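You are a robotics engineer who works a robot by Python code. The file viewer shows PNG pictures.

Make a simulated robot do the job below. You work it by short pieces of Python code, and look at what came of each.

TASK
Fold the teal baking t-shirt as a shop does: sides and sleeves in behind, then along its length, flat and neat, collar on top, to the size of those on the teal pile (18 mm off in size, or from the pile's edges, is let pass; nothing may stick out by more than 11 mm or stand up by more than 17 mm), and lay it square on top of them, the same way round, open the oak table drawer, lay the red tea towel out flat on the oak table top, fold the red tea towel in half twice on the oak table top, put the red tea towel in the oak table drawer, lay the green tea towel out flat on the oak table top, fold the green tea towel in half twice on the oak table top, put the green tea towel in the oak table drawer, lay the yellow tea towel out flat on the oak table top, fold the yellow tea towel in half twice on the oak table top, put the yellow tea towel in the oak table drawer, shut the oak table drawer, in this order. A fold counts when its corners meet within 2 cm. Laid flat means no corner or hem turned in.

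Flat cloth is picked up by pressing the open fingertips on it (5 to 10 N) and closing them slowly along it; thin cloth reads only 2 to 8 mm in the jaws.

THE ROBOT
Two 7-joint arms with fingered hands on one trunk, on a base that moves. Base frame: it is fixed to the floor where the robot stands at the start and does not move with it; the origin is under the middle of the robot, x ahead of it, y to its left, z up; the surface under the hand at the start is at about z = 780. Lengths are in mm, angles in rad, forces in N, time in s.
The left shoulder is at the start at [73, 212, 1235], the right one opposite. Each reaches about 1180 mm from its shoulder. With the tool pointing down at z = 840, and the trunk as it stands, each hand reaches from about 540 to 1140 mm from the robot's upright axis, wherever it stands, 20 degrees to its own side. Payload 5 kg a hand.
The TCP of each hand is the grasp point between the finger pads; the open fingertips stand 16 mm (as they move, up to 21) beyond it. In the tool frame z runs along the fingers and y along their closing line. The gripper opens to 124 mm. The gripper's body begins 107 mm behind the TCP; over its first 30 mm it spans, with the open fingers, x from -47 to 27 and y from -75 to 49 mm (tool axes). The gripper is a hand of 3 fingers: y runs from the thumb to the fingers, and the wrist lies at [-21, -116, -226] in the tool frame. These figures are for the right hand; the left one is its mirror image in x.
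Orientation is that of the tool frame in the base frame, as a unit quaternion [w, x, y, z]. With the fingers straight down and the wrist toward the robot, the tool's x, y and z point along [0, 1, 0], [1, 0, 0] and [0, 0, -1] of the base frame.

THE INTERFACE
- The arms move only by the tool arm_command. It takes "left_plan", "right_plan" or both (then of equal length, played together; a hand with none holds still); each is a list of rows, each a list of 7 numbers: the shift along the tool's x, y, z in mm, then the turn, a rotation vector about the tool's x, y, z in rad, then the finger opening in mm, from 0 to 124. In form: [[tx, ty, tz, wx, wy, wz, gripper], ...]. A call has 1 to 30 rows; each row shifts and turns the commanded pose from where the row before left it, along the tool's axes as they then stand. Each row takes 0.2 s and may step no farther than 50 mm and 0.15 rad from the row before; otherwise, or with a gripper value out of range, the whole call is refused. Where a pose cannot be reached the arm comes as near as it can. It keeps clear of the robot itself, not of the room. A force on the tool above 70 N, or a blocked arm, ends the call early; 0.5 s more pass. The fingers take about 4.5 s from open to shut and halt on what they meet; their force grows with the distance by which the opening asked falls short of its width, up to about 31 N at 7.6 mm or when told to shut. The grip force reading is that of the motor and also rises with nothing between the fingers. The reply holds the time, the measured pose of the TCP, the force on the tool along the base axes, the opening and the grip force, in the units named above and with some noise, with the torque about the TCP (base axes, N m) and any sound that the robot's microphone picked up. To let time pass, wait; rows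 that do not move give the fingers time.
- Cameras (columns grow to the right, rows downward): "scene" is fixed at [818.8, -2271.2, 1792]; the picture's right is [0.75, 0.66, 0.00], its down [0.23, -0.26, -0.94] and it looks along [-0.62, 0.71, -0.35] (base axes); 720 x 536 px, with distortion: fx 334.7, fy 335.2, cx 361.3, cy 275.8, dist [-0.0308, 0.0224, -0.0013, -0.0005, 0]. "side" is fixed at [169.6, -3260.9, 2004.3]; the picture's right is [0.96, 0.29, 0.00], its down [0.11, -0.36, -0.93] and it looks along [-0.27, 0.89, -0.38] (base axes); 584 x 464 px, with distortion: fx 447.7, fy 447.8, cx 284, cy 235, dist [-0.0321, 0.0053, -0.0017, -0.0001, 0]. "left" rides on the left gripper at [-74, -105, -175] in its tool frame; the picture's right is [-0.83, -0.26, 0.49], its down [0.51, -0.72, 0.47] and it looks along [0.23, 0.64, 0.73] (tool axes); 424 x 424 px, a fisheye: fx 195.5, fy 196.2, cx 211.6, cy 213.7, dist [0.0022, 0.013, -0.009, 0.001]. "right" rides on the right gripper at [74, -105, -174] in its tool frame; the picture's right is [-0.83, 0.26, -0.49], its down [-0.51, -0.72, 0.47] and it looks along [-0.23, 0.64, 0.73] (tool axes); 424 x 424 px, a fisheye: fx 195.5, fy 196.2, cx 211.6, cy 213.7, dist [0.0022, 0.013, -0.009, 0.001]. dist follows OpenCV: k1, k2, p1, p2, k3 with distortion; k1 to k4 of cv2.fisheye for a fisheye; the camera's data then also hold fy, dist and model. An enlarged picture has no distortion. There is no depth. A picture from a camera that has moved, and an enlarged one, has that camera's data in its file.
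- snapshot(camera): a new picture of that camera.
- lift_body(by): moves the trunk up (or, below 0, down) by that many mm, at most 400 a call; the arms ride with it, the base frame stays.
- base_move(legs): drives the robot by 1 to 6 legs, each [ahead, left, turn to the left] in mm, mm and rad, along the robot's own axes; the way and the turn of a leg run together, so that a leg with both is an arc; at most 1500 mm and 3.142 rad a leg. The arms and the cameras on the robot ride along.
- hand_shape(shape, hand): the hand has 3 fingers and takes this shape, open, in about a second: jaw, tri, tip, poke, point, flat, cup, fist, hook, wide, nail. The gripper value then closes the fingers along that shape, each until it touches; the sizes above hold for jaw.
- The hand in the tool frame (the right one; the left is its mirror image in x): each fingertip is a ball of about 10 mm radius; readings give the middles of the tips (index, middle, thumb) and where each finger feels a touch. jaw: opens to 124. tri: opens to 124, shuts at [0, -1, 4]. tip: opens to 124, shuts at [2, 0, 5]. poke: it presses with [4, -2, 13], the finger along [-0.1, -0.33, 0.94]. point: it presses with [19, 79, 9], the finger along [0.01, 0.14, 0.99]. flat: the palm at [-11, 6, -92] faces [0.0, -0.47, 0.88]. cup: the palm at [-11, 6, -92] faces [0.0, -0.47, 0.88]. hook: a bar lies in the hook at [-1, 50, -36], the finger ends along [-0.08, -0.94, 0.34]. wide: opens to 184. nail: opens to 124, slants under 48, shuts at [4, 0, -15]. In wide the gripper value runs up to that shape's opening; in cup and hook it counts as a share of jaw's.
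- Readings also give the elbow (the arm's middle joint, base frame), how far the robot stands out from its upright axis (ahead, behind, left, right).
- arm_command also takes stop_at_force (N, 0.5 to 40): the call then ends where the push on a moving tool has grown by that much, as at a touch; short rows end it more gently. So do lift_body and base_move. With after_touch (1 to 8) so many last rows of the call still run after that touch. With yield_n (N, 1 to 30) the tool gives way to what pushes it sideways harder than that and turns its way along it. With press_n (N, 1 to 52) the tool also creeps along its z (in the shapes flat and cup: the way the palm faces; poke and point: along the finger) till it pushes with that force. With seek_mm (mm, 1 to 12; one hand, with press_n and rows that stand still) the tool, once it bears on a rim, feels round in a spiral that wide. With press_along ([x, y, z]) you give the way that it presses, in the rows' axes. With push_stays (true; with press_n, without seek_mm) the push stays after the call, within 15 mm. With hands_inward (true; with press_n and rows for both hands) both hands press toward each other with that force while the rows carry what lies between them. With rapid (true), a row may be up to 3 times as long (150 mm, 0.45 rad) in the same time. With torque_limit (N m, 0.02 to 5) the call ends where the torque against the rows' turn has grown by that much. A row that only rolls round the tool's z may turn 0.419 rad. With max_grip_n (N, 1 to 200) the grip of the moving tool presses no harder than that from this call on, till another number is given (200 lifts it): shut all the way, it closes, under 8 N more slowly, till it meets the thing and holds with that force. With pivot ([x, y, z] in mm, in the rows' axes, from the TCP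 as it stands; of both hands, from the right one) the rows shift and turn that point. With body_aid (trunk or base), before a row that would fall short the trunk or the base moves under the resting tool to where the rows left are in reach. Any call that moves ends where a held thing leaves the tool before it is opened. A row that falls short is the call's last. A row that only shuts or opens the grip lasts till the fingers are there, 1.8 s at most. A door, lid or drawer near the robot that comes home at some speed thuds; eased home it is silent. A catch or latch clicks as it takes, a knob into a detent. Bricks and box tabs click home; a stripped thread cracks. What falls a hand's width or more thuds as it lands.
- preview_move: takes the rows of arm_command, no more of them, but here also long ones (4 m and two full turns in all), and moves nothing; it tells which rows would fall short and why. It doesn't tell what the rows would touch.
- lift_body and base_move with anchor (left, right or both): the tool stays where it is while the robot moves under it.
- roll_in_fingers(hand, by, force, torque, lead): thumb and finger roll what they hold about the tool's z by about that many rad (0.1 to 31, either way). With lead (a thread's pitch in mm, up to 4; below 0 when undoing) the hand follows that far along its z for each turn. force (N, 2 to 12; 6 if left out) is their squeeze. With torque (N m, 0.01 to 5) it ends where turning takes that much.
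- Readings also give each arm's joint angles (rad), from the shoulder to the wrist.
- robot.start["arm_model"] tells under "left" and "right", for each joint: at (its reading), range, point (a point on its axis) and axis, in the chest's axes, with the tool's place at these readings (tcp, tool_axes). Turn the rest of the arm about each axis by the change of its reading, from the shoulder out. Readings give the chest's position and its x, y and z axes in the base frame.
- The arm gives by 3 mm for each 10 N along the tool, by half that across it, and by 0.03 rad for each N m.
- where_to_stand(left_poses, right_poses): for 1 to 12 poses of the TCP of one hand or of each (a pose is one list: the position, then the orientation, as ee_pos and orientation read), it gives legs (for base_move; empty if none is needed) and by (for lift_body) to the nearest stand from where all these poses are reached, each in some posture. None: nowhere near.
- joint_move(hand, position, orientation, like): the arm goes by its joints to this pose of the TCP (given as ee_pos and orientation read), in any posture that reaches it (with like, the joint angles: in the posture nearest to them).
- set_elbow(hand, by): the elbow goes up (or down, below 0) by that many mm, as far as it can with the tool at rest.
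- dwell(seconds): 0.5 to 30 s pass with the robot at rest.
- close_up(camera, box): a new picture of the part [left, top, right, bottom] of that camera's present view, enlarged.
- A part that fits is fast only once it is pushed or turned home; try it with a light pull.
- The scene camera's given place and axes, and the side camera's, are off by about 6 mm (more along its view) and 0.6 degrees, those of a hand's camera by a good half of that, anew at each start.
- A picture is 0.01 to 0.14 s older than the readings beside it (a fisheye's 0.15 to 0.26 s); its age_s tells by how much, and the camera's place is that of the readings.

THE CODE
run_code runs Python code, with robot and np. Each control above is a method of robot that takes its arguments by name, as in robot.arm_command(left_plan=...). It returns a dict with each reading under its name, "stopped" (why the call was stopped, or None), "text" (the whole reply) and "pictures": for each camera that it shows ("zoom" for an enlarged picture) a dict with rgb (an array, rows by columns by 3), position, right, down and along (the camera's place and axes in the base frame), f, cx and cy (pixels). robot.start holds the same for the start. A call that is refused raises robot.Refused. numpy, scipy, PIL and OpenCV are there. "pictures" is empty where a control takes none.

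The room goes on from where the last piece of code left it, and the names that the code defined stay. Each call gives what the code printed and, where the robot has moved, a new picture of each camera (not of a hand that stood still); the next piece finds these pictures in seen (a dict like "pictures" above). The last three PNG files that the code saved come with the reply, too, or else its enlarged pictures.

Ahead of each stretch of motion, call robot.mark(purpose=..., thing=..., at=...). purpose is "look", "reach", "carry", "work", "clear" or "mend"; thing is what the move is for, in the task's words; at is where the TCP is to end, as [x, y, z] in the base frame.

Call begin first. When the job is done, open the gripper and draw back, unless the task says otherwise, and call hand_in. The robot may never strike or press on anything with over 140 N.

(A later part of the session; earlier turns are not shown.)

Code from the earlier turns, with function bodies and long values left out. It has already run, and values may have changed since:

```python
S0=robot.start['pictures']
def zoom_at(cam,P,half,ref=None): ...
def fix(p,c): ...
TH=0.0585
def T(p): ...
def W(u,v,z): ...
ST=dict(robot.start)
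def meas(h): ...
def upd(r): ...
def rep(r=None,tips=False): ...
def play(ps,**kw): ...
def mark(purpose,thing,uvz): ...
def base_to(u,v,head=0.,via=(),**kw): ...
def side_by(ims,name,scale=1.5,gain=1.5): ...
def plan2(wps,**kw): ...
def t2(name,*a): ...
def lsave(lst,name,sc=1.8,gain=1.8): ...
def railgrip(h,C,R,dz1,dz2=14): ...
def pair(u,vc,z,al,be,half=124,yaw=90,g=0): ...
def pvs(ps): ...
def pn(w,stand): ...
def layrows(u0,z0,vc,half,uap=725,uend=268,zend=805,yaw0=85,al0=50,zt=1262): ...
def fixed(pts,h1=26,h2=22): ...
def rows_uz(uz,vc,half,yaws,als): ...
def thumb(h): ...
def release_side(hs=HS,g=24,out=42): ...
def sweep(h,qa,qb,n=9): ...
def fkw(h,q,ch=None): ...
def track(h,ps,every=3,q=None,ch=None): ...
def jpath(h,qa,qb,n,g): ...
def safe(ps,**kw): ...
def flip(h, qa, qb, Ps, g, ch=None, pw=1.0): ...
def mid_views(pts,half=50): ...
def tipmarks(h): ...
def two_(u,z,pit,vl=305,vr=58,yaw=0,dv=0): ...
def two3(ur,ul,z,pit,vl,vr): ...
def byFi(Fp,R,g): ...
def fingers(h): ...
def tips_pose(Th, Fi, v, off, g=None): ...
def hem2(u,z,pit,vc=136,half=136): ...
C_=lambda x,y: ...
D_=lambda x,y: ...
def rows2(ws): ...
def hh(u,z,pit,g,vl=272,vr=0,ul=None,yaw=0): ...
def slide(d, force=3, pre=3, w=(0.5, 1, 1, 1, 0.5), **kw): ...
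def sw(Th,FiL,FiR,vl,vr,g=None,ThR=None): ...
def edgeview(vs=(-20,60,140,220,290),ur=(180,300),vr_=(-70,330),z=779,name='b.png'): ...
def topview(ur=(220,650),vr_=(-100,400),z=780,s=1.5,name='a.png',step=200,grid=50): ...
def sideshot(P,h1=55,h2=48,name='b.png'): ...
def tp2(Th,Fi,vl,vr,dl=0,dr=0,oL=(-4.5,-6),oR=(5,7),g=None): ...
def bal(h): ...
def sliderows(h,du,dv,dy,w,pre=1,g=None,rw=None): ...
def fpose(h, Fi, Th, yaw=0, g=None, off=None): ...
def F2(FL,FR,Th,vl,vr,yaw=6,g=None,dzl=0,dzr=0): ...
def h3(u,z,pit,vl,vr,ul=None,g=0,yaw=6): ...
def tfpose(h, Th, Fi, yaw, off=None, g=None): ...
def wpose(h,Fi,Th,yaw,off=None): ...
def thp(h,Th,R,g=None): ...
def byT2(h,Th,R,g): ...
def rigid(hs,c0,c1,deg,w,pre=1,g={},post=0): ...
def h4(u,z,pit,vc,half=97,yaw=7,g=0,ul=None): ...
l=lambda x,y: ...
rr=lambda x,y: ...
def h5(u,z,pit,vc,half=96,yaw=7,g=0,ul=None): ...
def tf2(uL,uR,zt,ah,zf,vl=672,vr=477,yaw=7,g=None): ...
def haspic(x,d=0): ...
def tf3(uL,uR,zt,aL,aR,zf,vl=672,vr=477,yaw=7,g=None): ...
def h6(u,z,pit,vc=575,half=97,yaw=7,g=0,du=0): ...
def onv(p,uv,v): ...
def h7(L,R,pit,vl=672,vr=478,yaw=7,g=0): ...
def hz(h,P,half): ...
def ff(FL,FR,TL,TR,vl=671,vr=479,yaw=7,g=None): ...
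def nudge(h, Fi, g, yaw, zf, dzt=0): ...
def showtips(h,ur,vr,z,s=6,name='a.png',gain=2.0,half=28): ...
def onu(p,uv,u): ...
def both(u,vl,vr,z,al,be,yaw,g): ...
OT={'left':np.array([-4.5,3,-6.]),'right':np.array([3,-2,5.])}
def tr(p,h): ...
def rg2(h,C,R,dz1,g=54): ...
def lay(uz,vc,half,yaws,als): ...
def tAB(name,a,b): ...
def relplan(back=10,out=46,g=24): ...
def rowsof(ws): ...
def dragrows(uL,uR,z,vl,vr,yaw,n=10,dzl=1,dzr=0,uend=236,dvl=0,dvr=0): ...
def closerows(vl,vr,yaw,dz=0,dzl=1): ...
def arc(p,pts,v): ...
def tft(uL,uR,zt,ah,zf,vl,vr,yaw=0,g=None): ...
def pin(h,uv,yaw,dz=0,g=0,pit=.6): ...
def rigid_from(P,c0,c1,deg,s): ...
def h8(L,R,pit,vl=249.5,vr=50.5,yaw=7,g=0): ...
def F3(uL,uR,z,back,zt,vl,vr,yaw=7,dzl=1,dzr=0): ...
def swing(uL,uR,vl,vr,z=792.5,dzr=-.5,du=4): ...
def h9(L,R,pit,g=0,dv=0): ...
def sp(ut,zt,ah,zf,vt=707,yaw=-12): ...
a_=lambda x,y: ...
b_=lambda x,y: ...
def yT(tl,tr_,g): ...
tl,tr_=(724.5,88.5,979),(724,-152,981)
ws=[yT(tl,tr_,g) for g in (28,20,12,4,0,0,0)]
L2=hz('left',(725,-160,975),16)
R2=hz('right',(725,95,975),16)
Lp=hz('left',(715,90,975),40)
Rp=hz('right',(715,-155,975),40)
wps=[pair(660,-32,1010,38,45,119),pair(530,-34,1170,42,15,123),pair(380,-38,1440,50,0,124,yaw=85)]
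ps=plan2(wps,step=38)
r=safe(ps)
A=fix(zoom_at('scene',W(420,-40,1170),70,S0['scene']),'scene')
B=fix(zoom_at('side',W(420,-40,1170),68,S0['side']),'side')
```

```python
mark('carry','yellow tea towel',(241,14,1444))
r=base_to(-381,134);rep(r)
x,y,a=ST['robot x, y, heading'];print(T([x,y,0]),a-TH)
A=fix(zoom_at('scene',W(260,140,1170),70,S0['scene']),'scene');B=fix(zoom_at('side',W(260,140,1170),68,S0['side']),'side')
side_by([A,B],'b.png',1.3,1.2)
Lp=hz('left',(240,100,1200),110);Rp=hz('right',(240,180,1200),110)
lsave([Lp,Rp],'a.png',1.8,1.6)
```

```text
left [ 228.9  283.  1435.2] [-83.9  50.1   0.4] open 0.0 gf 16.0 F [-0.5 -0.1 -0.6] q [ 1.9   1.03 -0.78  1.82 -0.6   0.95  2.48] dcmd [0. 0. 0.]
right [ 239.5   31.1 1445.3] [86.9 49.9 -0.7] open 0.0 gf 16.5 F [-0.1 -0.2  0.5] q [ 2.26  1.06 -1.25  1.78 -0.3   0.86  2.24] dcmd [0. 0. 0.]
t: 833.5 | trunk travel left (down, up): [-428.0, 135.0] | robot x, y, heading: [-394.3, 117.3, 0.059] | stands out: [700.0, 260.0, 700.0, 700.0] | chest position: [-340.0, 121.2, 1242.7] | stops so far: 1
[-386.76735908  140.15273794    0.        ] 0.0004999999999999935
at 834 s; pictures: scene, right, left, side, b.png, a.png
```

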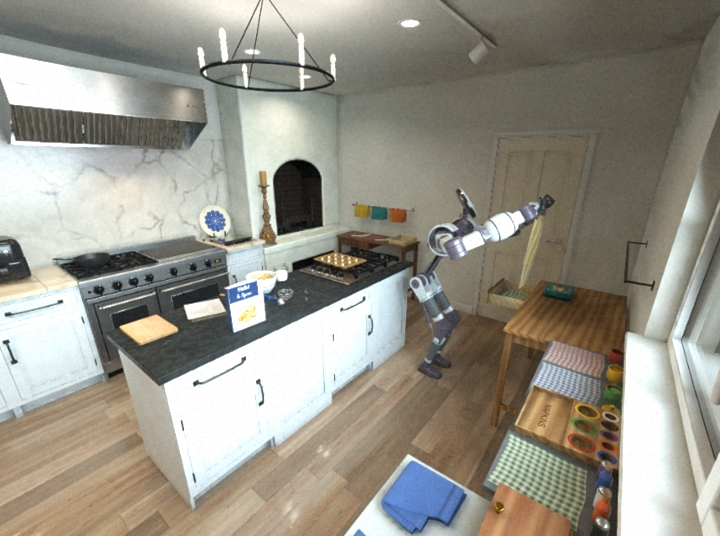

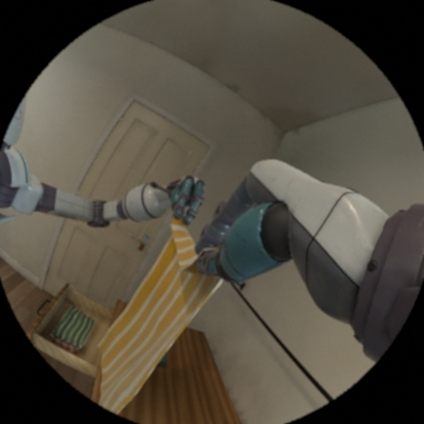

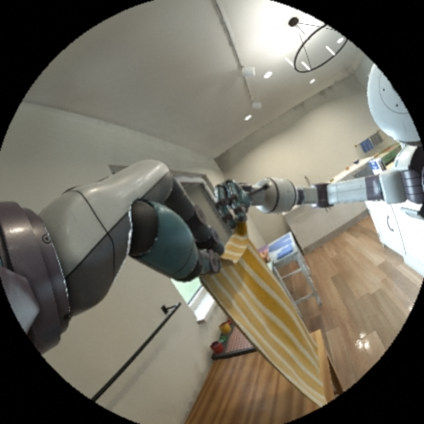

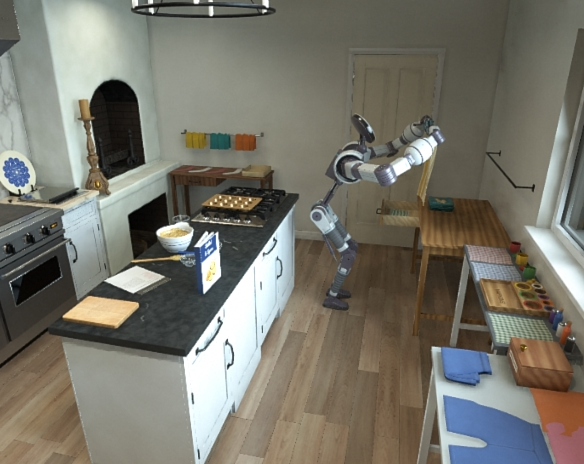

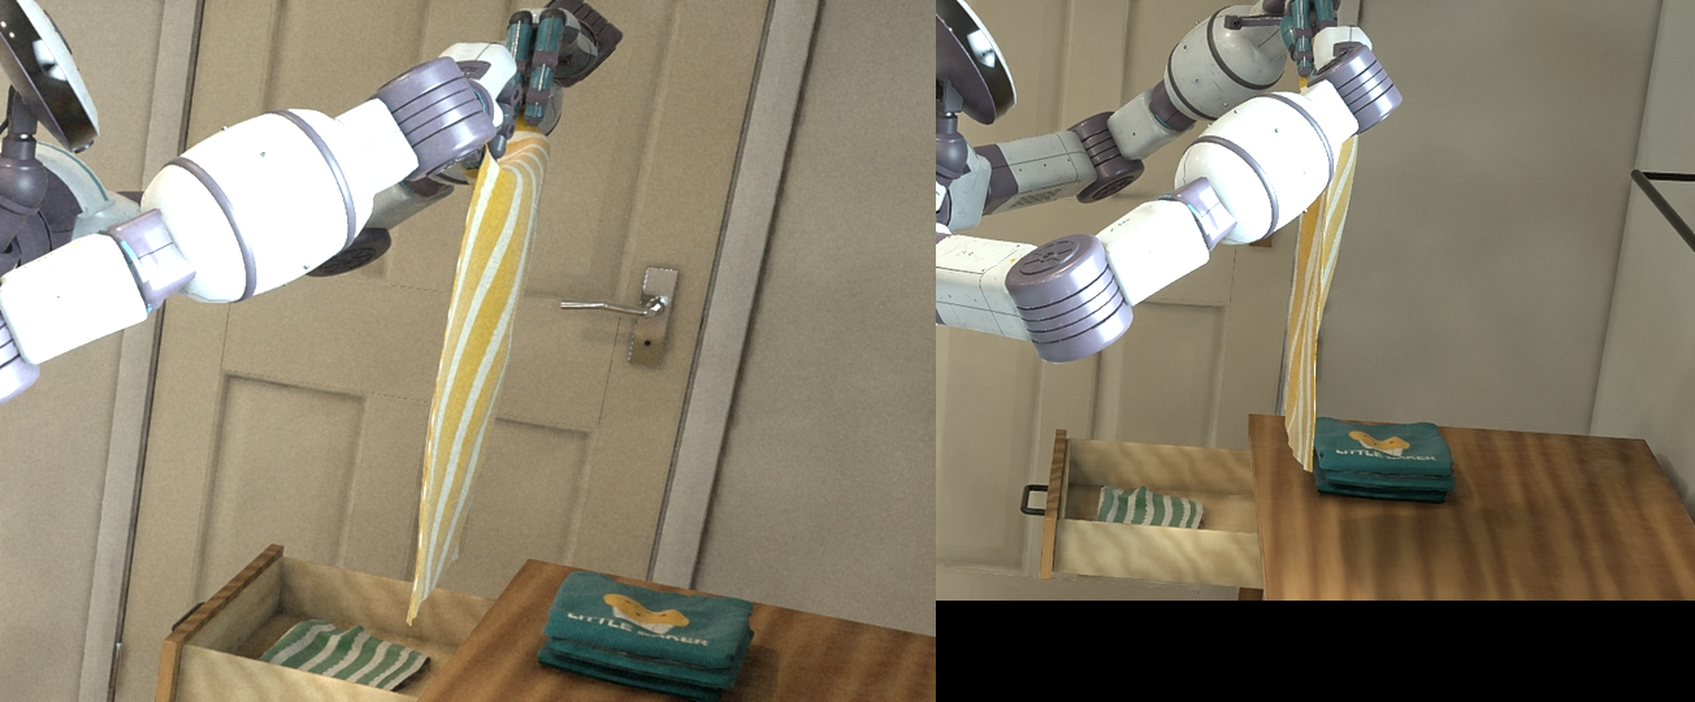

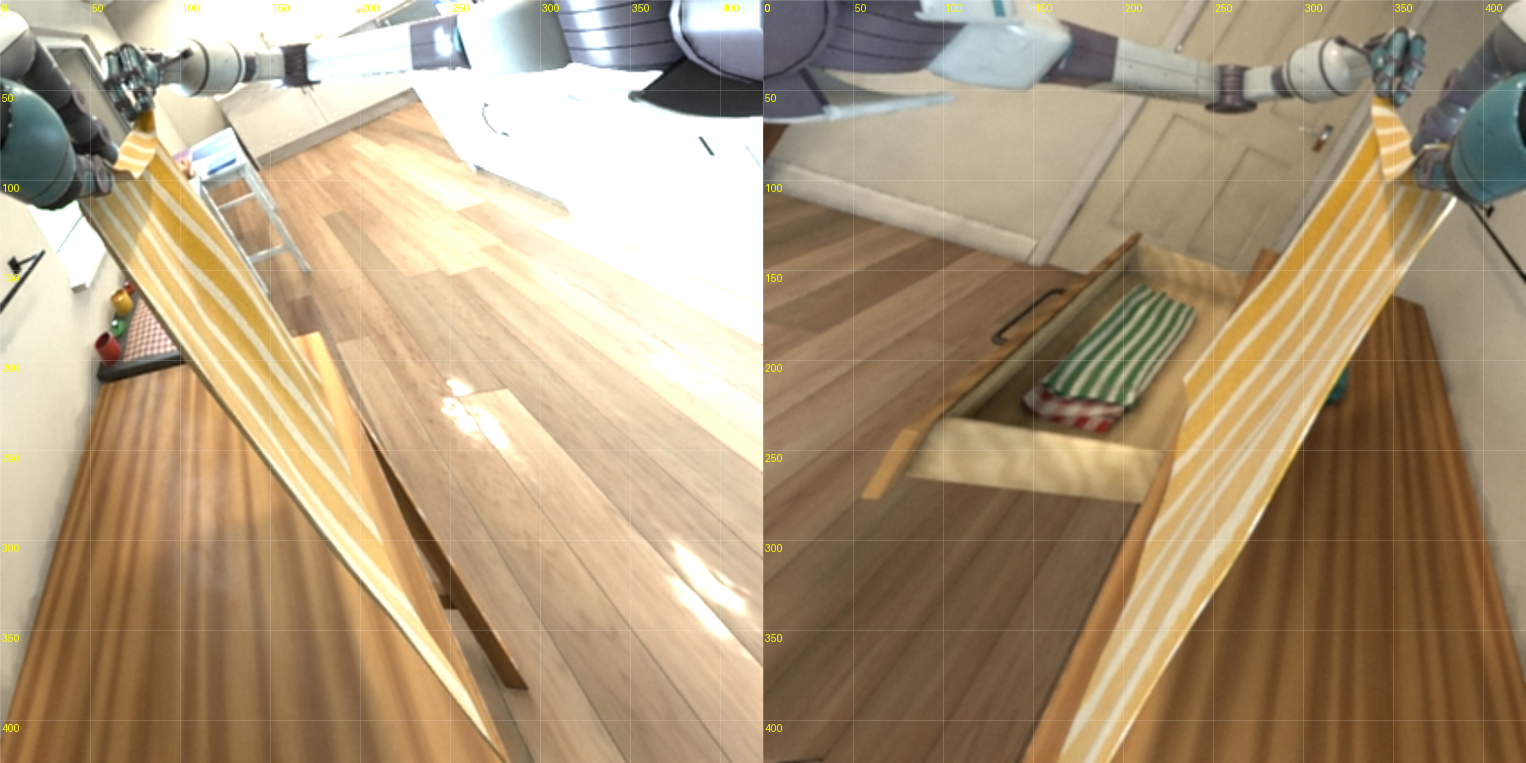

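```python
A=fix(zoom_at('scene',W(240,140,960),30,S0['scene']),'scene');B=fix(zoom_at('side',W(240,140,960),30,S0['side']),'side')
side_by([A,B],'b.png',1.3,1.2)
Lp=hz('left',(240,140,950),55);Rp=hz('right',(240,170,950),55)
lsave([Lp,Rp],'a.png',1.8,1.6)
L2=hz('left',(235,100,1420),40);R2=hz('right',(235,220,1420),40)
lsave([L2,R2],'c.png',1.8,1.6)
```

```text
at 836 s; pictures: b.png, a.png, c.png
```

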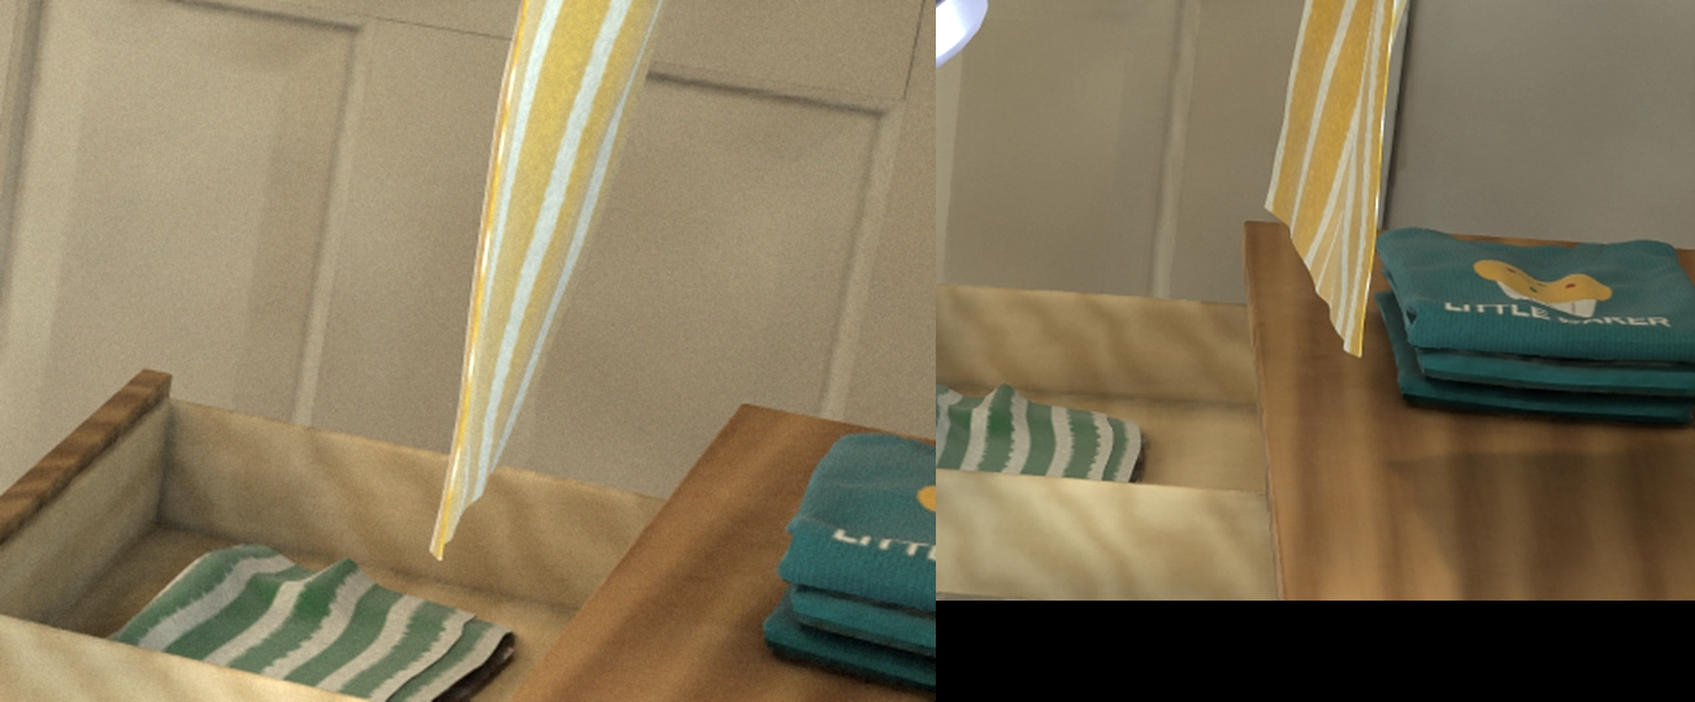

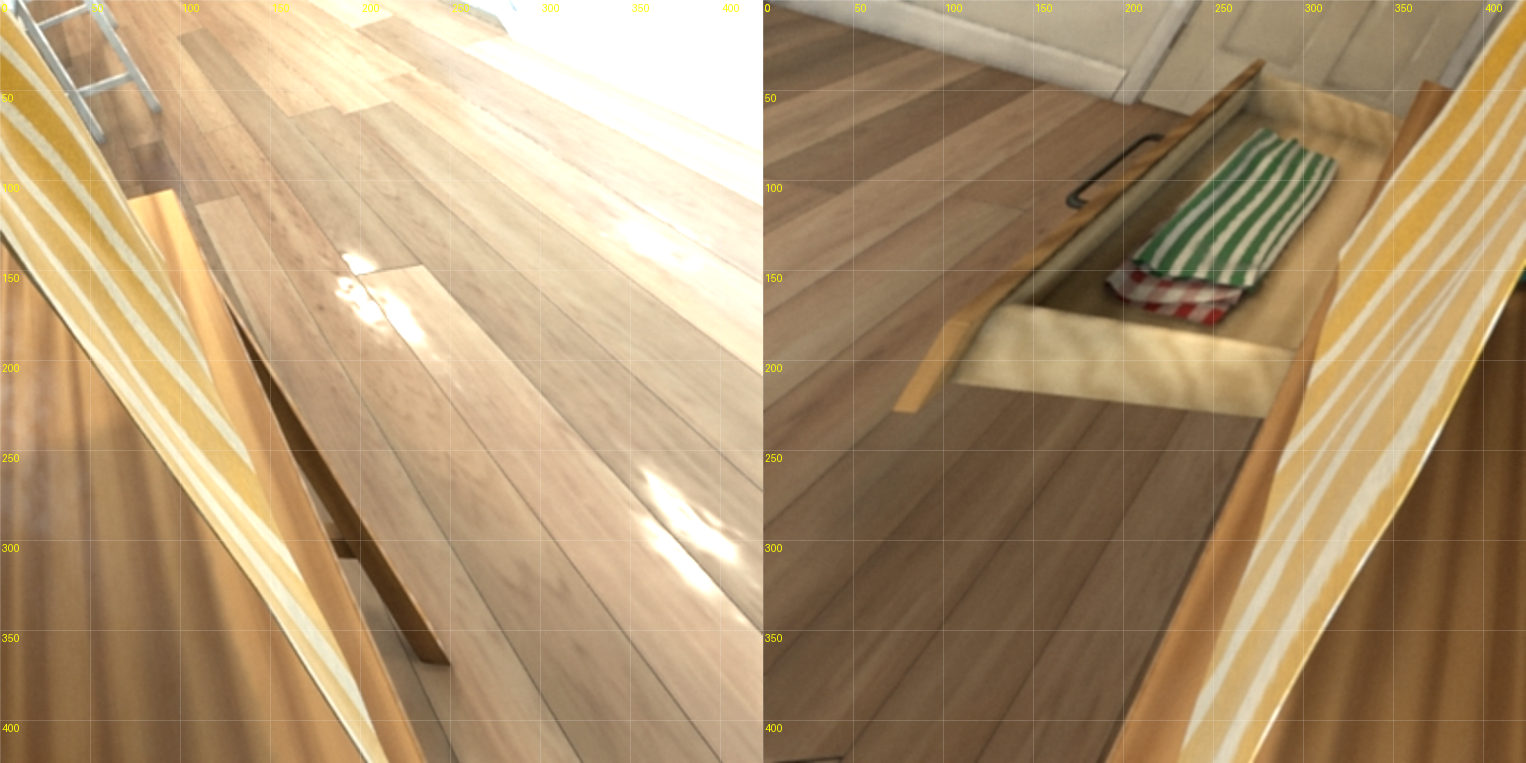

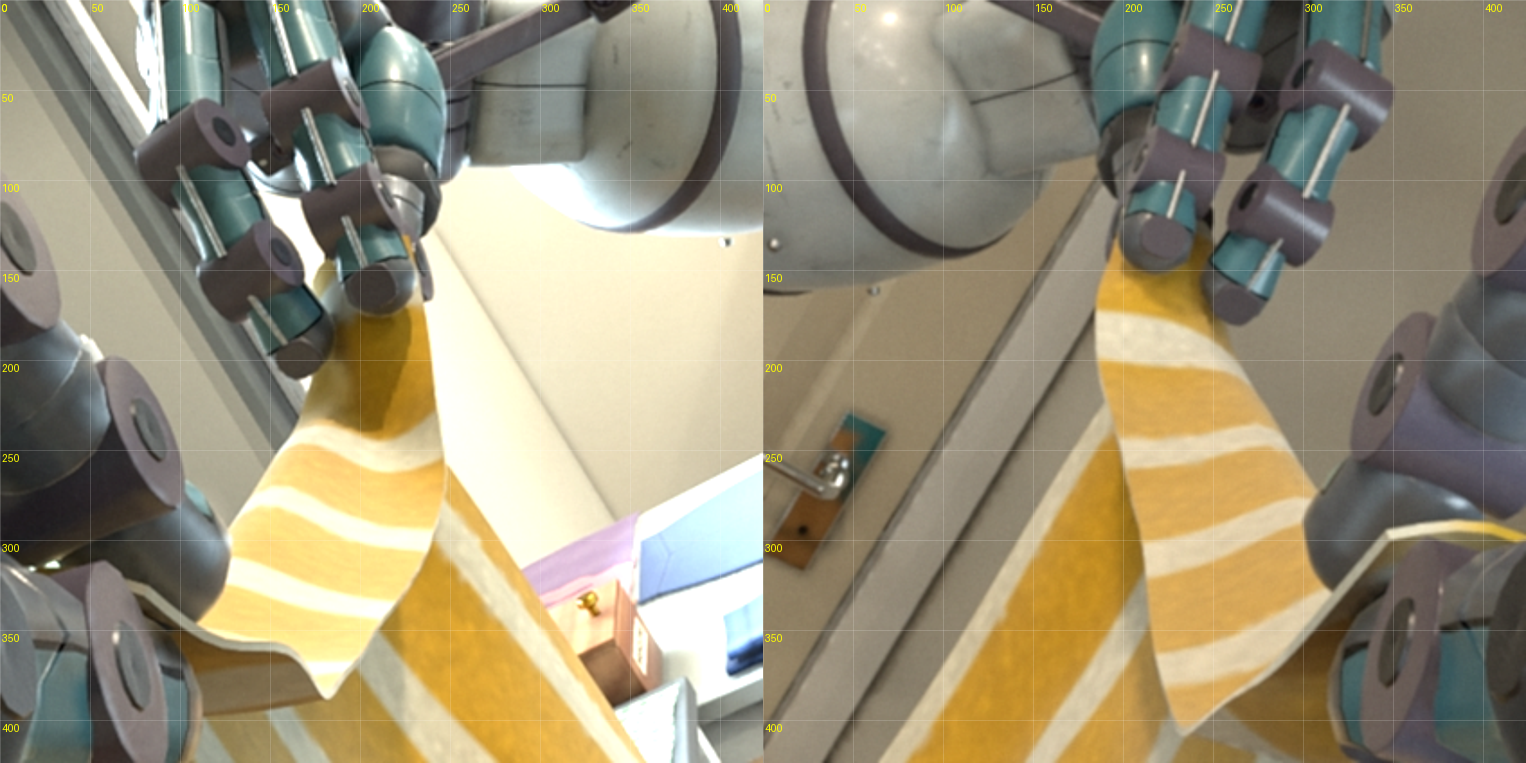

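```python
tAB('bottom R',(440,560),(1360,356))
t2('bottom L',(B,((1266-936)/1.3,207/1.3)),(tr(Rp,'right'),(320,141)))
print(T(meas('left')[0])-OT['left'],T(meas('right')[0])-OT['right'])
```

```text
bottom R [252.7  -8.5 961. ] [0.2, 0.2]
bottom L [213.9 293.8 957.9] [3.6, 3.6]
[ 233.43762335  279.99889507 1441.2       ] [ 236.53091123   33.14871689 1440.3       ]
at 836 s; pictures: none, as the robot has not moved
```

```python
n=20;e=(1-np.cos(np.pi*np.arange(1,n+1)/n))/2
ps={'left':[],'right':[]}
for x in e:
    w=pair(235+(710-235)*x,156+(140-156)*x,1440+(1272-1440)*x,50+3*x,0,124+2*x,yaw=85.4+(58-85.4)*x)
    for h in ps: ps[h].append((W(*w[h][0]),w[h][1],0))
track('left',ps['left'],5);track('right',ps['right'],5)
mark('carry','yellow tea towel',T(ps['right'][-1][0]))
r=safe(ps);rep(r)
A=fix(zoom_at('scene',W(710,140,830),28,S0['scene']),'scene');B=fix(zoom_at('side',W(710,140,830),28,S0['side']),'side')
side_by([A,B],'b.png',1.3,1.3)
```

```text
l [ 302.  281. 1410.] [-81.  50.   0.] [ 1.92  0.96 -0.87  1.68 -0.61  0.95  2.38] 0 [ -20.  730. 1220.]
    l [ 470.  276. 1351.] [-72.  52.   0.] [ 1.92  0.78 -0.97  1.35 -0.69  0.9   2.22] 0 [  40.  670. 1210.]
    l [ 637.  271. 1292.] [-62.  53.   0.] [ 1.96  0.5  -0.99  0.81 -0.71  0.92  1.99] 0 [ 120.  560. 1210.]
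    l [ 707.  269. 1267.] [-58.  53.   0.] [ 2.07  0.25 -0.96  0.25 -0.69  1.06  1.75] 0 [ 160.  440. 1260.]
    r [ 307.   27. 1419.] [81. 50. -0.] [ 2.21  1.01 -1.28  1.68 -0.35  0.83  2.21] 0 [ -40. -460. 1290.]
    r [ 475.   21. 1360.] [72. 52. -0.] [ 2.12  0.83 -1.3   1.34 -0.4   0.8   2.06] 0 [  40. -400. 1270.]
    r [ 642.   15. 1301.] [62. 53. -0.] [ 2.07  0.53 -1.27  0.79 -0.41  0.87  1.88] 0 [ 120. -280. 1250.]
    r [ 712.   12. 1276.] [58. 53. -0.] [ 2.12  0.23 -1.23  0.16 -0.4   1.08  1.7 ] 1 [ 160. -140. 1280.]
20: right hand would fall short: row 20 (row 20: the arm is stretched; short by 4.0 mm and 0.0 rad; the last pose is in reach with the trunk moved by -50.0 mm; with body_aid 
Traceback (most recent call last):
  File "code322", line 8, in <module>
    r=safe(ps);rep(r)
  File "code117", line 12, in safe
    if 'every row' not in s: raise RuntimeError('not played')
                             ^^^^^^^^^^^^^^^^^^^^^^^^^^^^^^^^
RuntimeError: not played
at 836 s; pictures: scene, side
```

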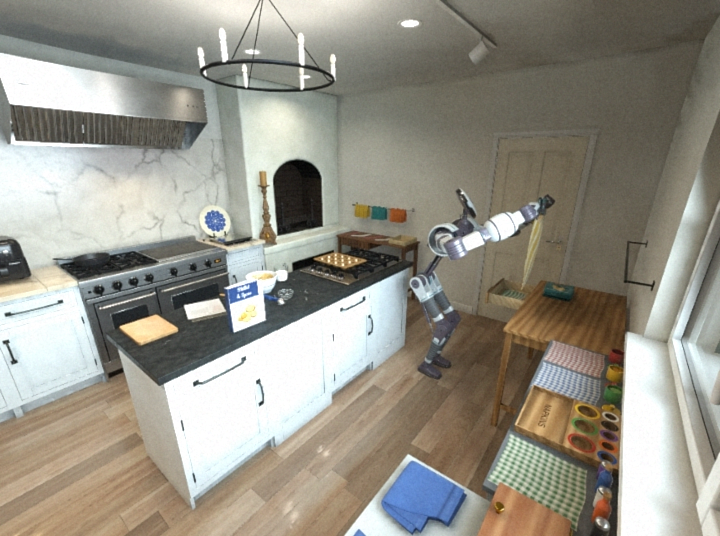

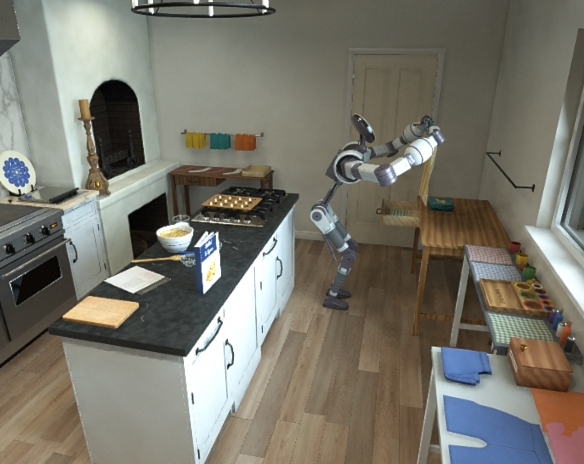

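```python
ps={'left':[],'right':[]}
for x in e:
    w=pair(235+(697-235)*x,156+(140-156)*x,1440+(1272-1440)*x,50+3*x,0,124+2*x,yaw=85.4+(58-85.4)*x)
    for h in ps: ps[h].append((W(*w[h][0]),w[h][1],0))
mark('carry','yellow tea towel',T(ps['right'][-1][0]))
r=safe(ps);rep(r)
A=fix(zoom_at('scene',W(710,140,830),28,S0['scene']),'scene');B=fix(zoom_at('side',W(710,140,830),28,S0['side']),'side')
side_by([A,B],'b.png',1.3,1.3)
```

```text
20: every row is in reach
left [ 696.3  264.7 1265. ] [-58.2  52.9  -0.1] open 0.0 gf 16.3 F [-0.1 -2.9 -1.1] q [ 1.98  0.34 -0.88  0.5  -0.8   0.98  1.86] dcmd [ 2.3 -4.3 -2. ]
right [ 701.3    9.4 1274. ] [57.8 53.4  0.6] open 0.0 gf 16.4 F [0.  2.1 0. ] q [ 2.08  0.35 -1.25  0.42 -0.4   0.97  1.76] dcmd [ 2.3 -2.6 -2. ]
t: 840.8 | left joints allow a turn about the tool's z of: [0.0, -0.698] | right joints allow a turn about the tool's z of: [1.222, 0.0] | trunk travel left (down, up): [-428.0, 135.0] | robot x, y, heading: [-391.7, 117.8, 0.06] | stands out: [1120.0, 260.0, 440.0, 450.0] | chest position: [-337.2, 118.8, 1243.5] | stops so far: 1
at 841 s; pictures: scene, right, left, side, b.png
```

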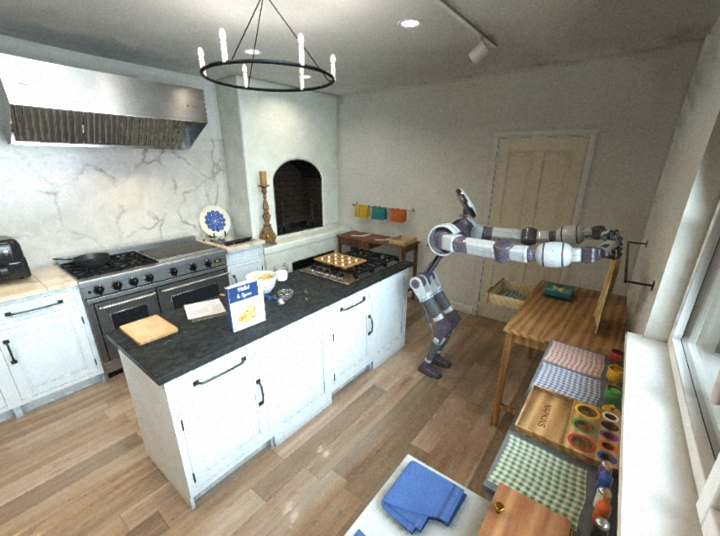

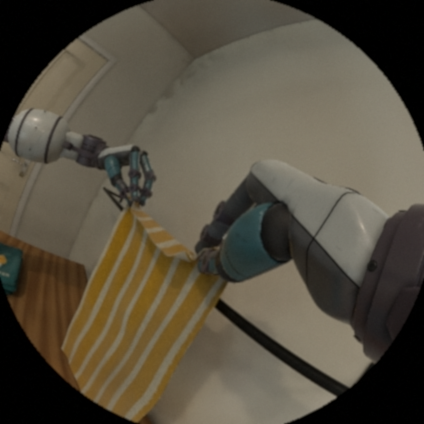

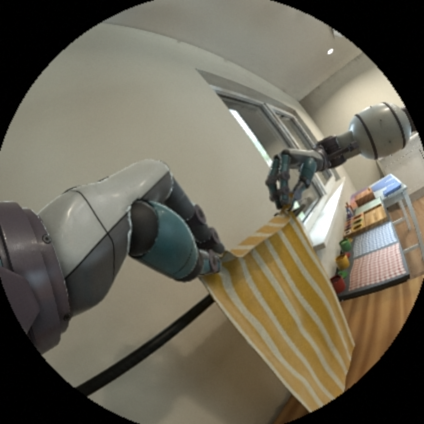

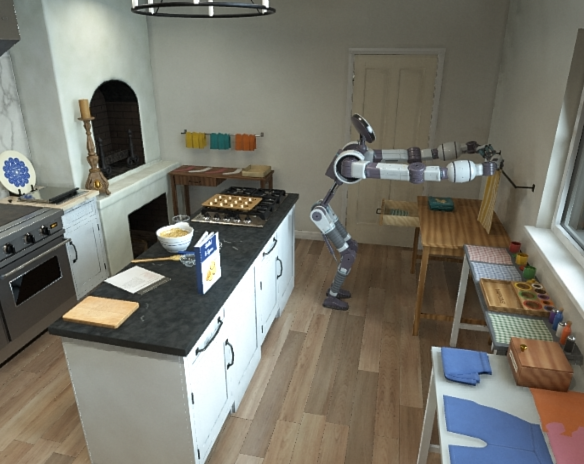

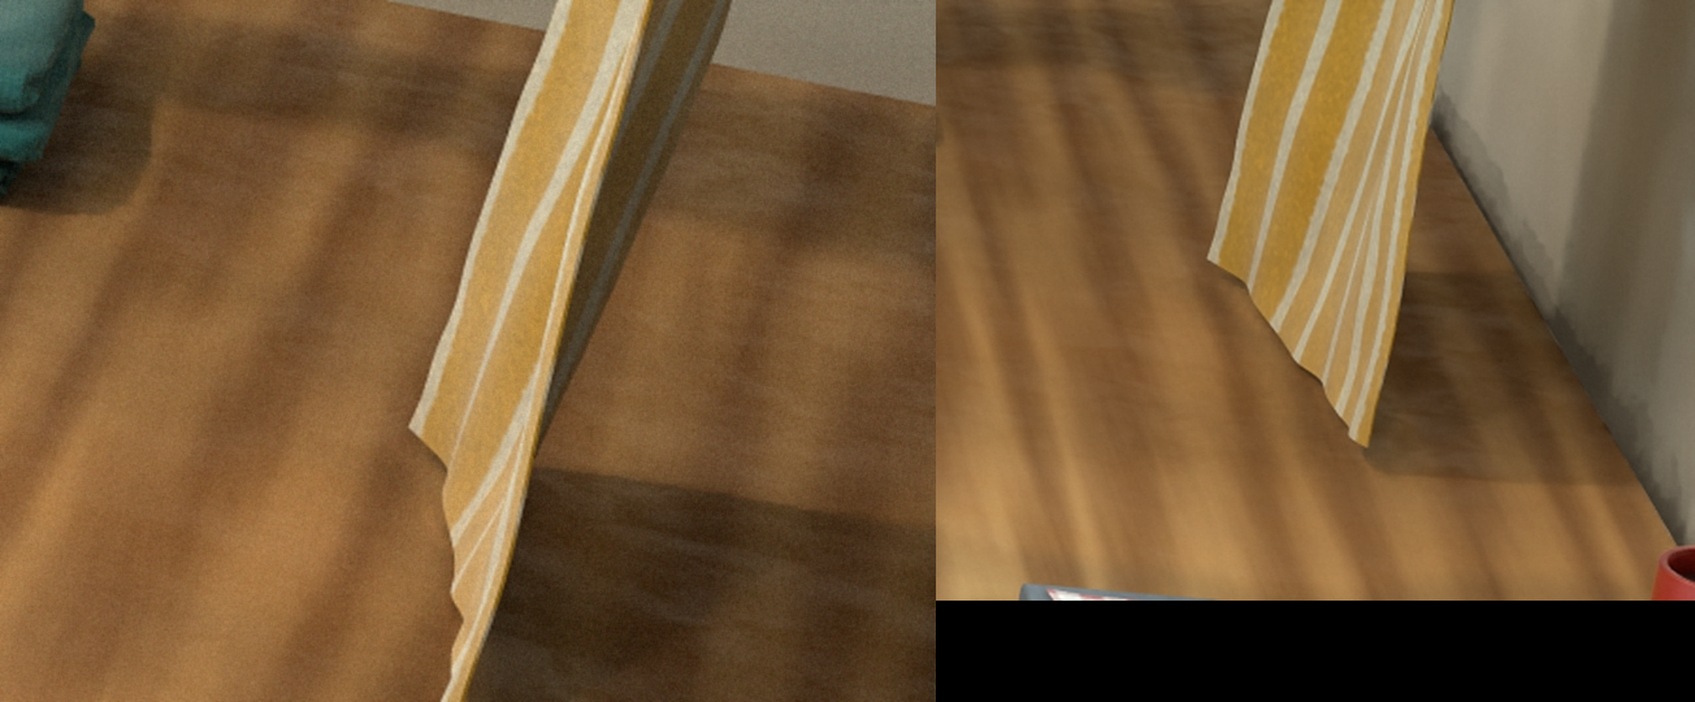

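```python
A=fix(zoom_at('scene',W(700,120,790),24,S0['scene']),'scene');B=fix(zoom_at('side',W(700,120,790),22,S0['side']),'side')
side_by([A,B],'b.png',1.3,1.3)
```

```text
at 842 s; pictures: b.png
```

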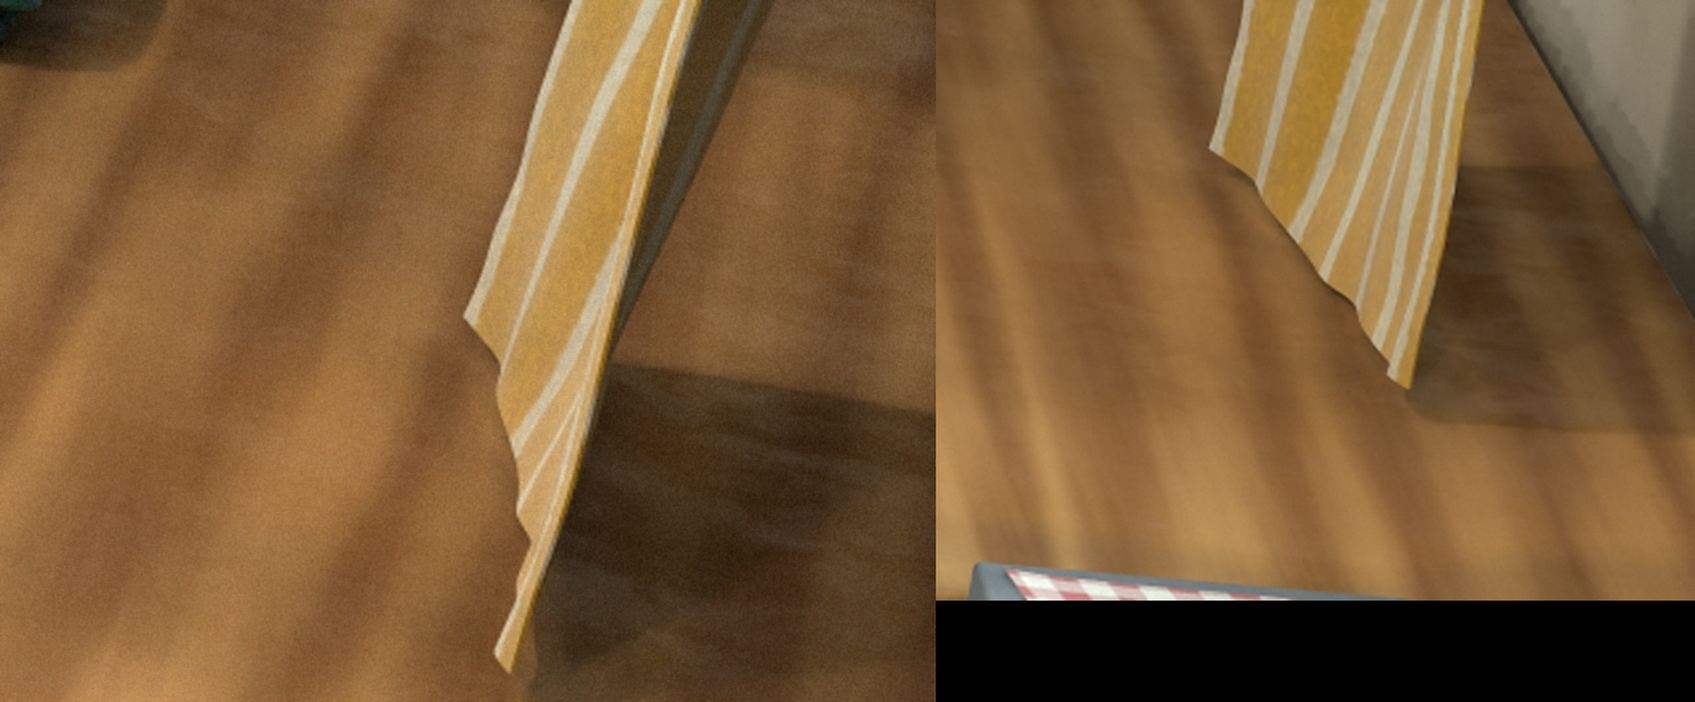

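```python
for n_,a,b in [('L',(463,318),(1210,149)),('w1',(503,368),(1259,190)),('w2',(514,447),(1294,238)),('w3',(520,514),(1323,281)),('w4',(533,548),(1358,310)),('w6',(494,654),(1387,375)),('R',(510,673),(1411,389))]: tAB(n_,a,b)
print(ST['left_contact_force'],ST['right_contact_force'])
```

```text
L [672.9 280.  786.5] [0.1, 0.1]
w1 [688.1 239.8 784.8] [2.2, 2.2]
w2 [696.1 187.9 779.6] [0.6, 0.6]
w3 [701.9 141.9 776. ] [0.3, 0.3]
w4 [707.6  95.  782.7] [1.6, 1.6]
w6 [703.2  -3.5 787.7] [0.8, 0.8]
R [708.4 -25.3 791.3] [0.1, 0.1]
[0.1, -2.9, -1.1] [-0.1, 2.1, 0.0]
at 842 s; pictures: none, as the robot has not moved
```

```python
rel=[(-6,-3),(-15,-8),(-26,-14),(-39,-20),(-53,-27),(-66,-35),(-77,-43),(-85,-49),(-88,-52)]
uz=[(697+a,1272+b) for a,b in rel];n=len(uz)
ps=lay(uz,139,np.r_[124.5,123.5,[123]*(n-2)],np.linspace(58.5,66,n),[53]*n)
ps['right']=[(p+np.array([0,0,-min(4,1.5*(i+1))]),R,g) for i,(p,R,g) in enumerate(ps['right'])]
mark('work','yellow tea towel',T(ps['right'][-1][0]))
r=safe(ps);rep(r)
A=fix(zoom_at('scene',W(660,120,810),28,S0['scene']),'scene');B=fix(zoom_at('side',W(660,120,810),25,S0['side']),'side')
side_by([A,B],'b.png',1.3,1.3)
```

```text
9: every row is in reach
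left [ 607.6  262.8 1213.6] [-66.   52.7  -0. ] open 0.0 gf 15.9 F [ 0.4 -0.2 -0.6] q [ 1.79  0.54 -0.88  0.95 -0.76  0.94  1.94] dcmd [ 1.6 -2.2 -1.4]
right [ 613.3   11.3 1217.8] [65.7 52.8  0.3] open 0.0 gf 16.7 F [-0.1 -0.1  0.1] q [ 1.94  0.6  -1.23  0.92 -0.38  0.88  1.78] dcmd [ 2.3 -2.7 -2.2]
t: 844.9 | left joints allow a turn about the tool's z of: [0.524, -0.698] | right joints allow a turn about the tool's z of: [1.396, -0.524] | trunk travel left (down, up): [-428.0, 135.0] | robot x, y, heading: [-391.6, 117.8, 0.06] | stands out: [1030.0, 260.0, 520.0, 540.0] | chest position: [-337.3, 118.7, 1243.5] | stops so far: 1
at 845 s; pictures: scene, right, left, side, b.png
```

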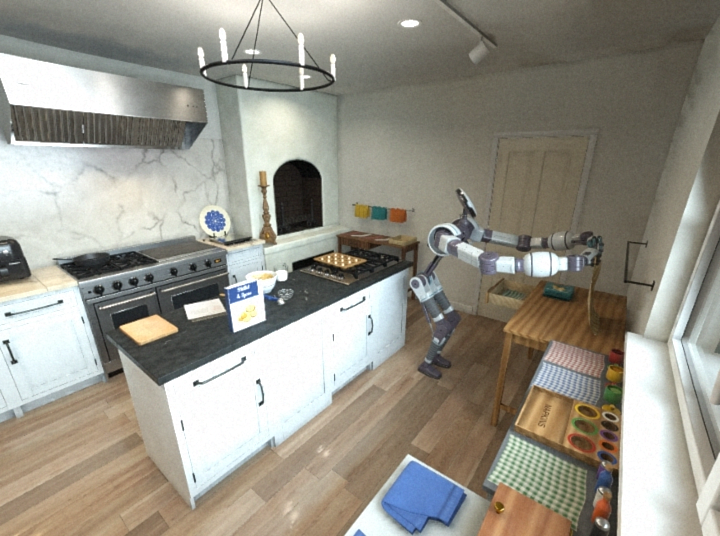

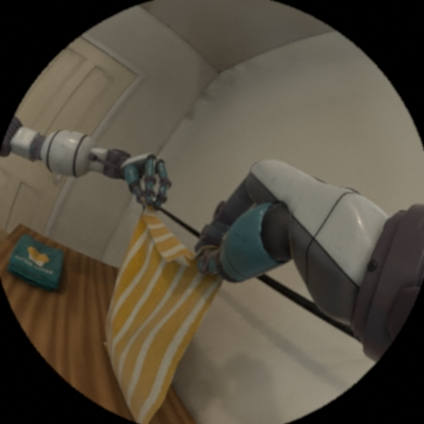

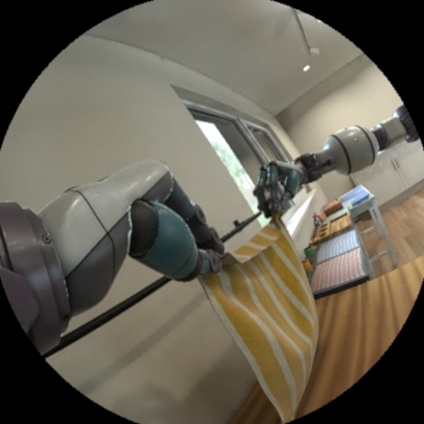

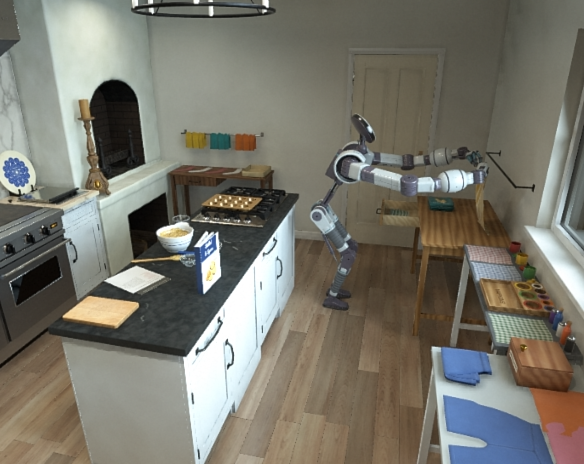

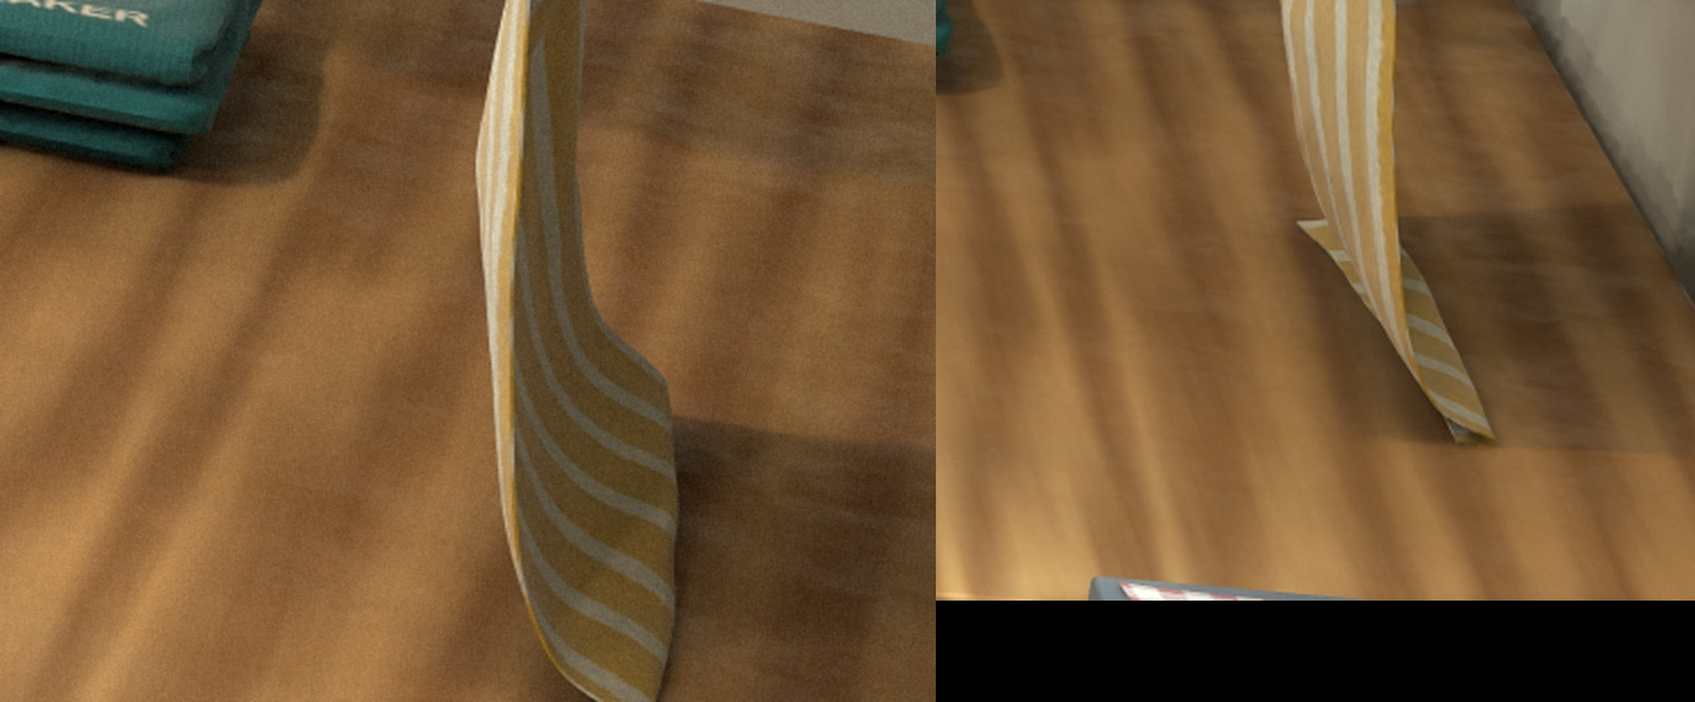

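```python
def lay2(pts,n,vc=139,half=123,dzr=-4):
    pts=np.array(pts,float);d=np.r_[0,np.cumsum(np.linalg.norm(np.diff(pts[:,:2],axis=0),axis=1))];d/=d[-1]
    from scipy.interpolate import PchipInterpolator
    f=PchipInterpolator(d,pts,axis=0);e=(1-np.cos(np.pi*np.arange(1,n+1)/n))/2;Q=f(e)
    ps=lay(Q[:,:2],vc,half,Q[:,2],Q[:,3]);ps['right']=[(p+np.array([0,0,dzr]),R,g) for p,R,g in ps['right']];return ps
ps=lay2([(609,1220,66,53),(630,1268,64,53),(660,1294,61,53),(697,1298,58,53)],11)
mark('mend','yellow tea towel',T(ps['right'][-1][0]))
r=safe(ps);rep(r)
r=upd(robot.dwell(seconds=1.0))
A=fix(zoom_at('scene',W(700,120,820),24,S0['scene']),'scene');B=fix(zoom_at('side',W(700,120,820),22,S0['side']),'side')
side_by([A,B],'b.png',1.3,1.3)
```

```text
11: every row is in reach
left [ 695.6  261.2 1290.4] [-57.9  52.6  -0.3] open 0.0 gf 15.6 F [ 0.  -0.9 -0.6] q [ 2.02  0.33 -0.9   0.49 -0.8   0.98  1.9 ] dcmd [ 1.6 -3.8 -2.6]
right [ 701.2   11.2 1295. ] [57.9 53.   0.4] open 0.0 gf 16.1 F [0.  0.3 0.2] q [ 2.1   0.34 -1.24  0.4  -0.42  0.98  1.79] dcmd [ 2.2 -2.8 -3. ]
t: 847.7 | left joints allow a turn about the tool's z of: [0.0, -0.698] | right joints allow a turn about the tool's z of: [1.047, 0.0] | trunk travel left (down, up): [-428.0, 135.0] | robot x, y, heading: [-391.6, 117.7, 0.06] | stands out: [1120.0, 260.0, 440.0, 440.0] | chest position: [-337.1, 118.5, 1243.5] | stops so far: 1
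at 849 s; pictures: scene, right, left, side, b.png
```

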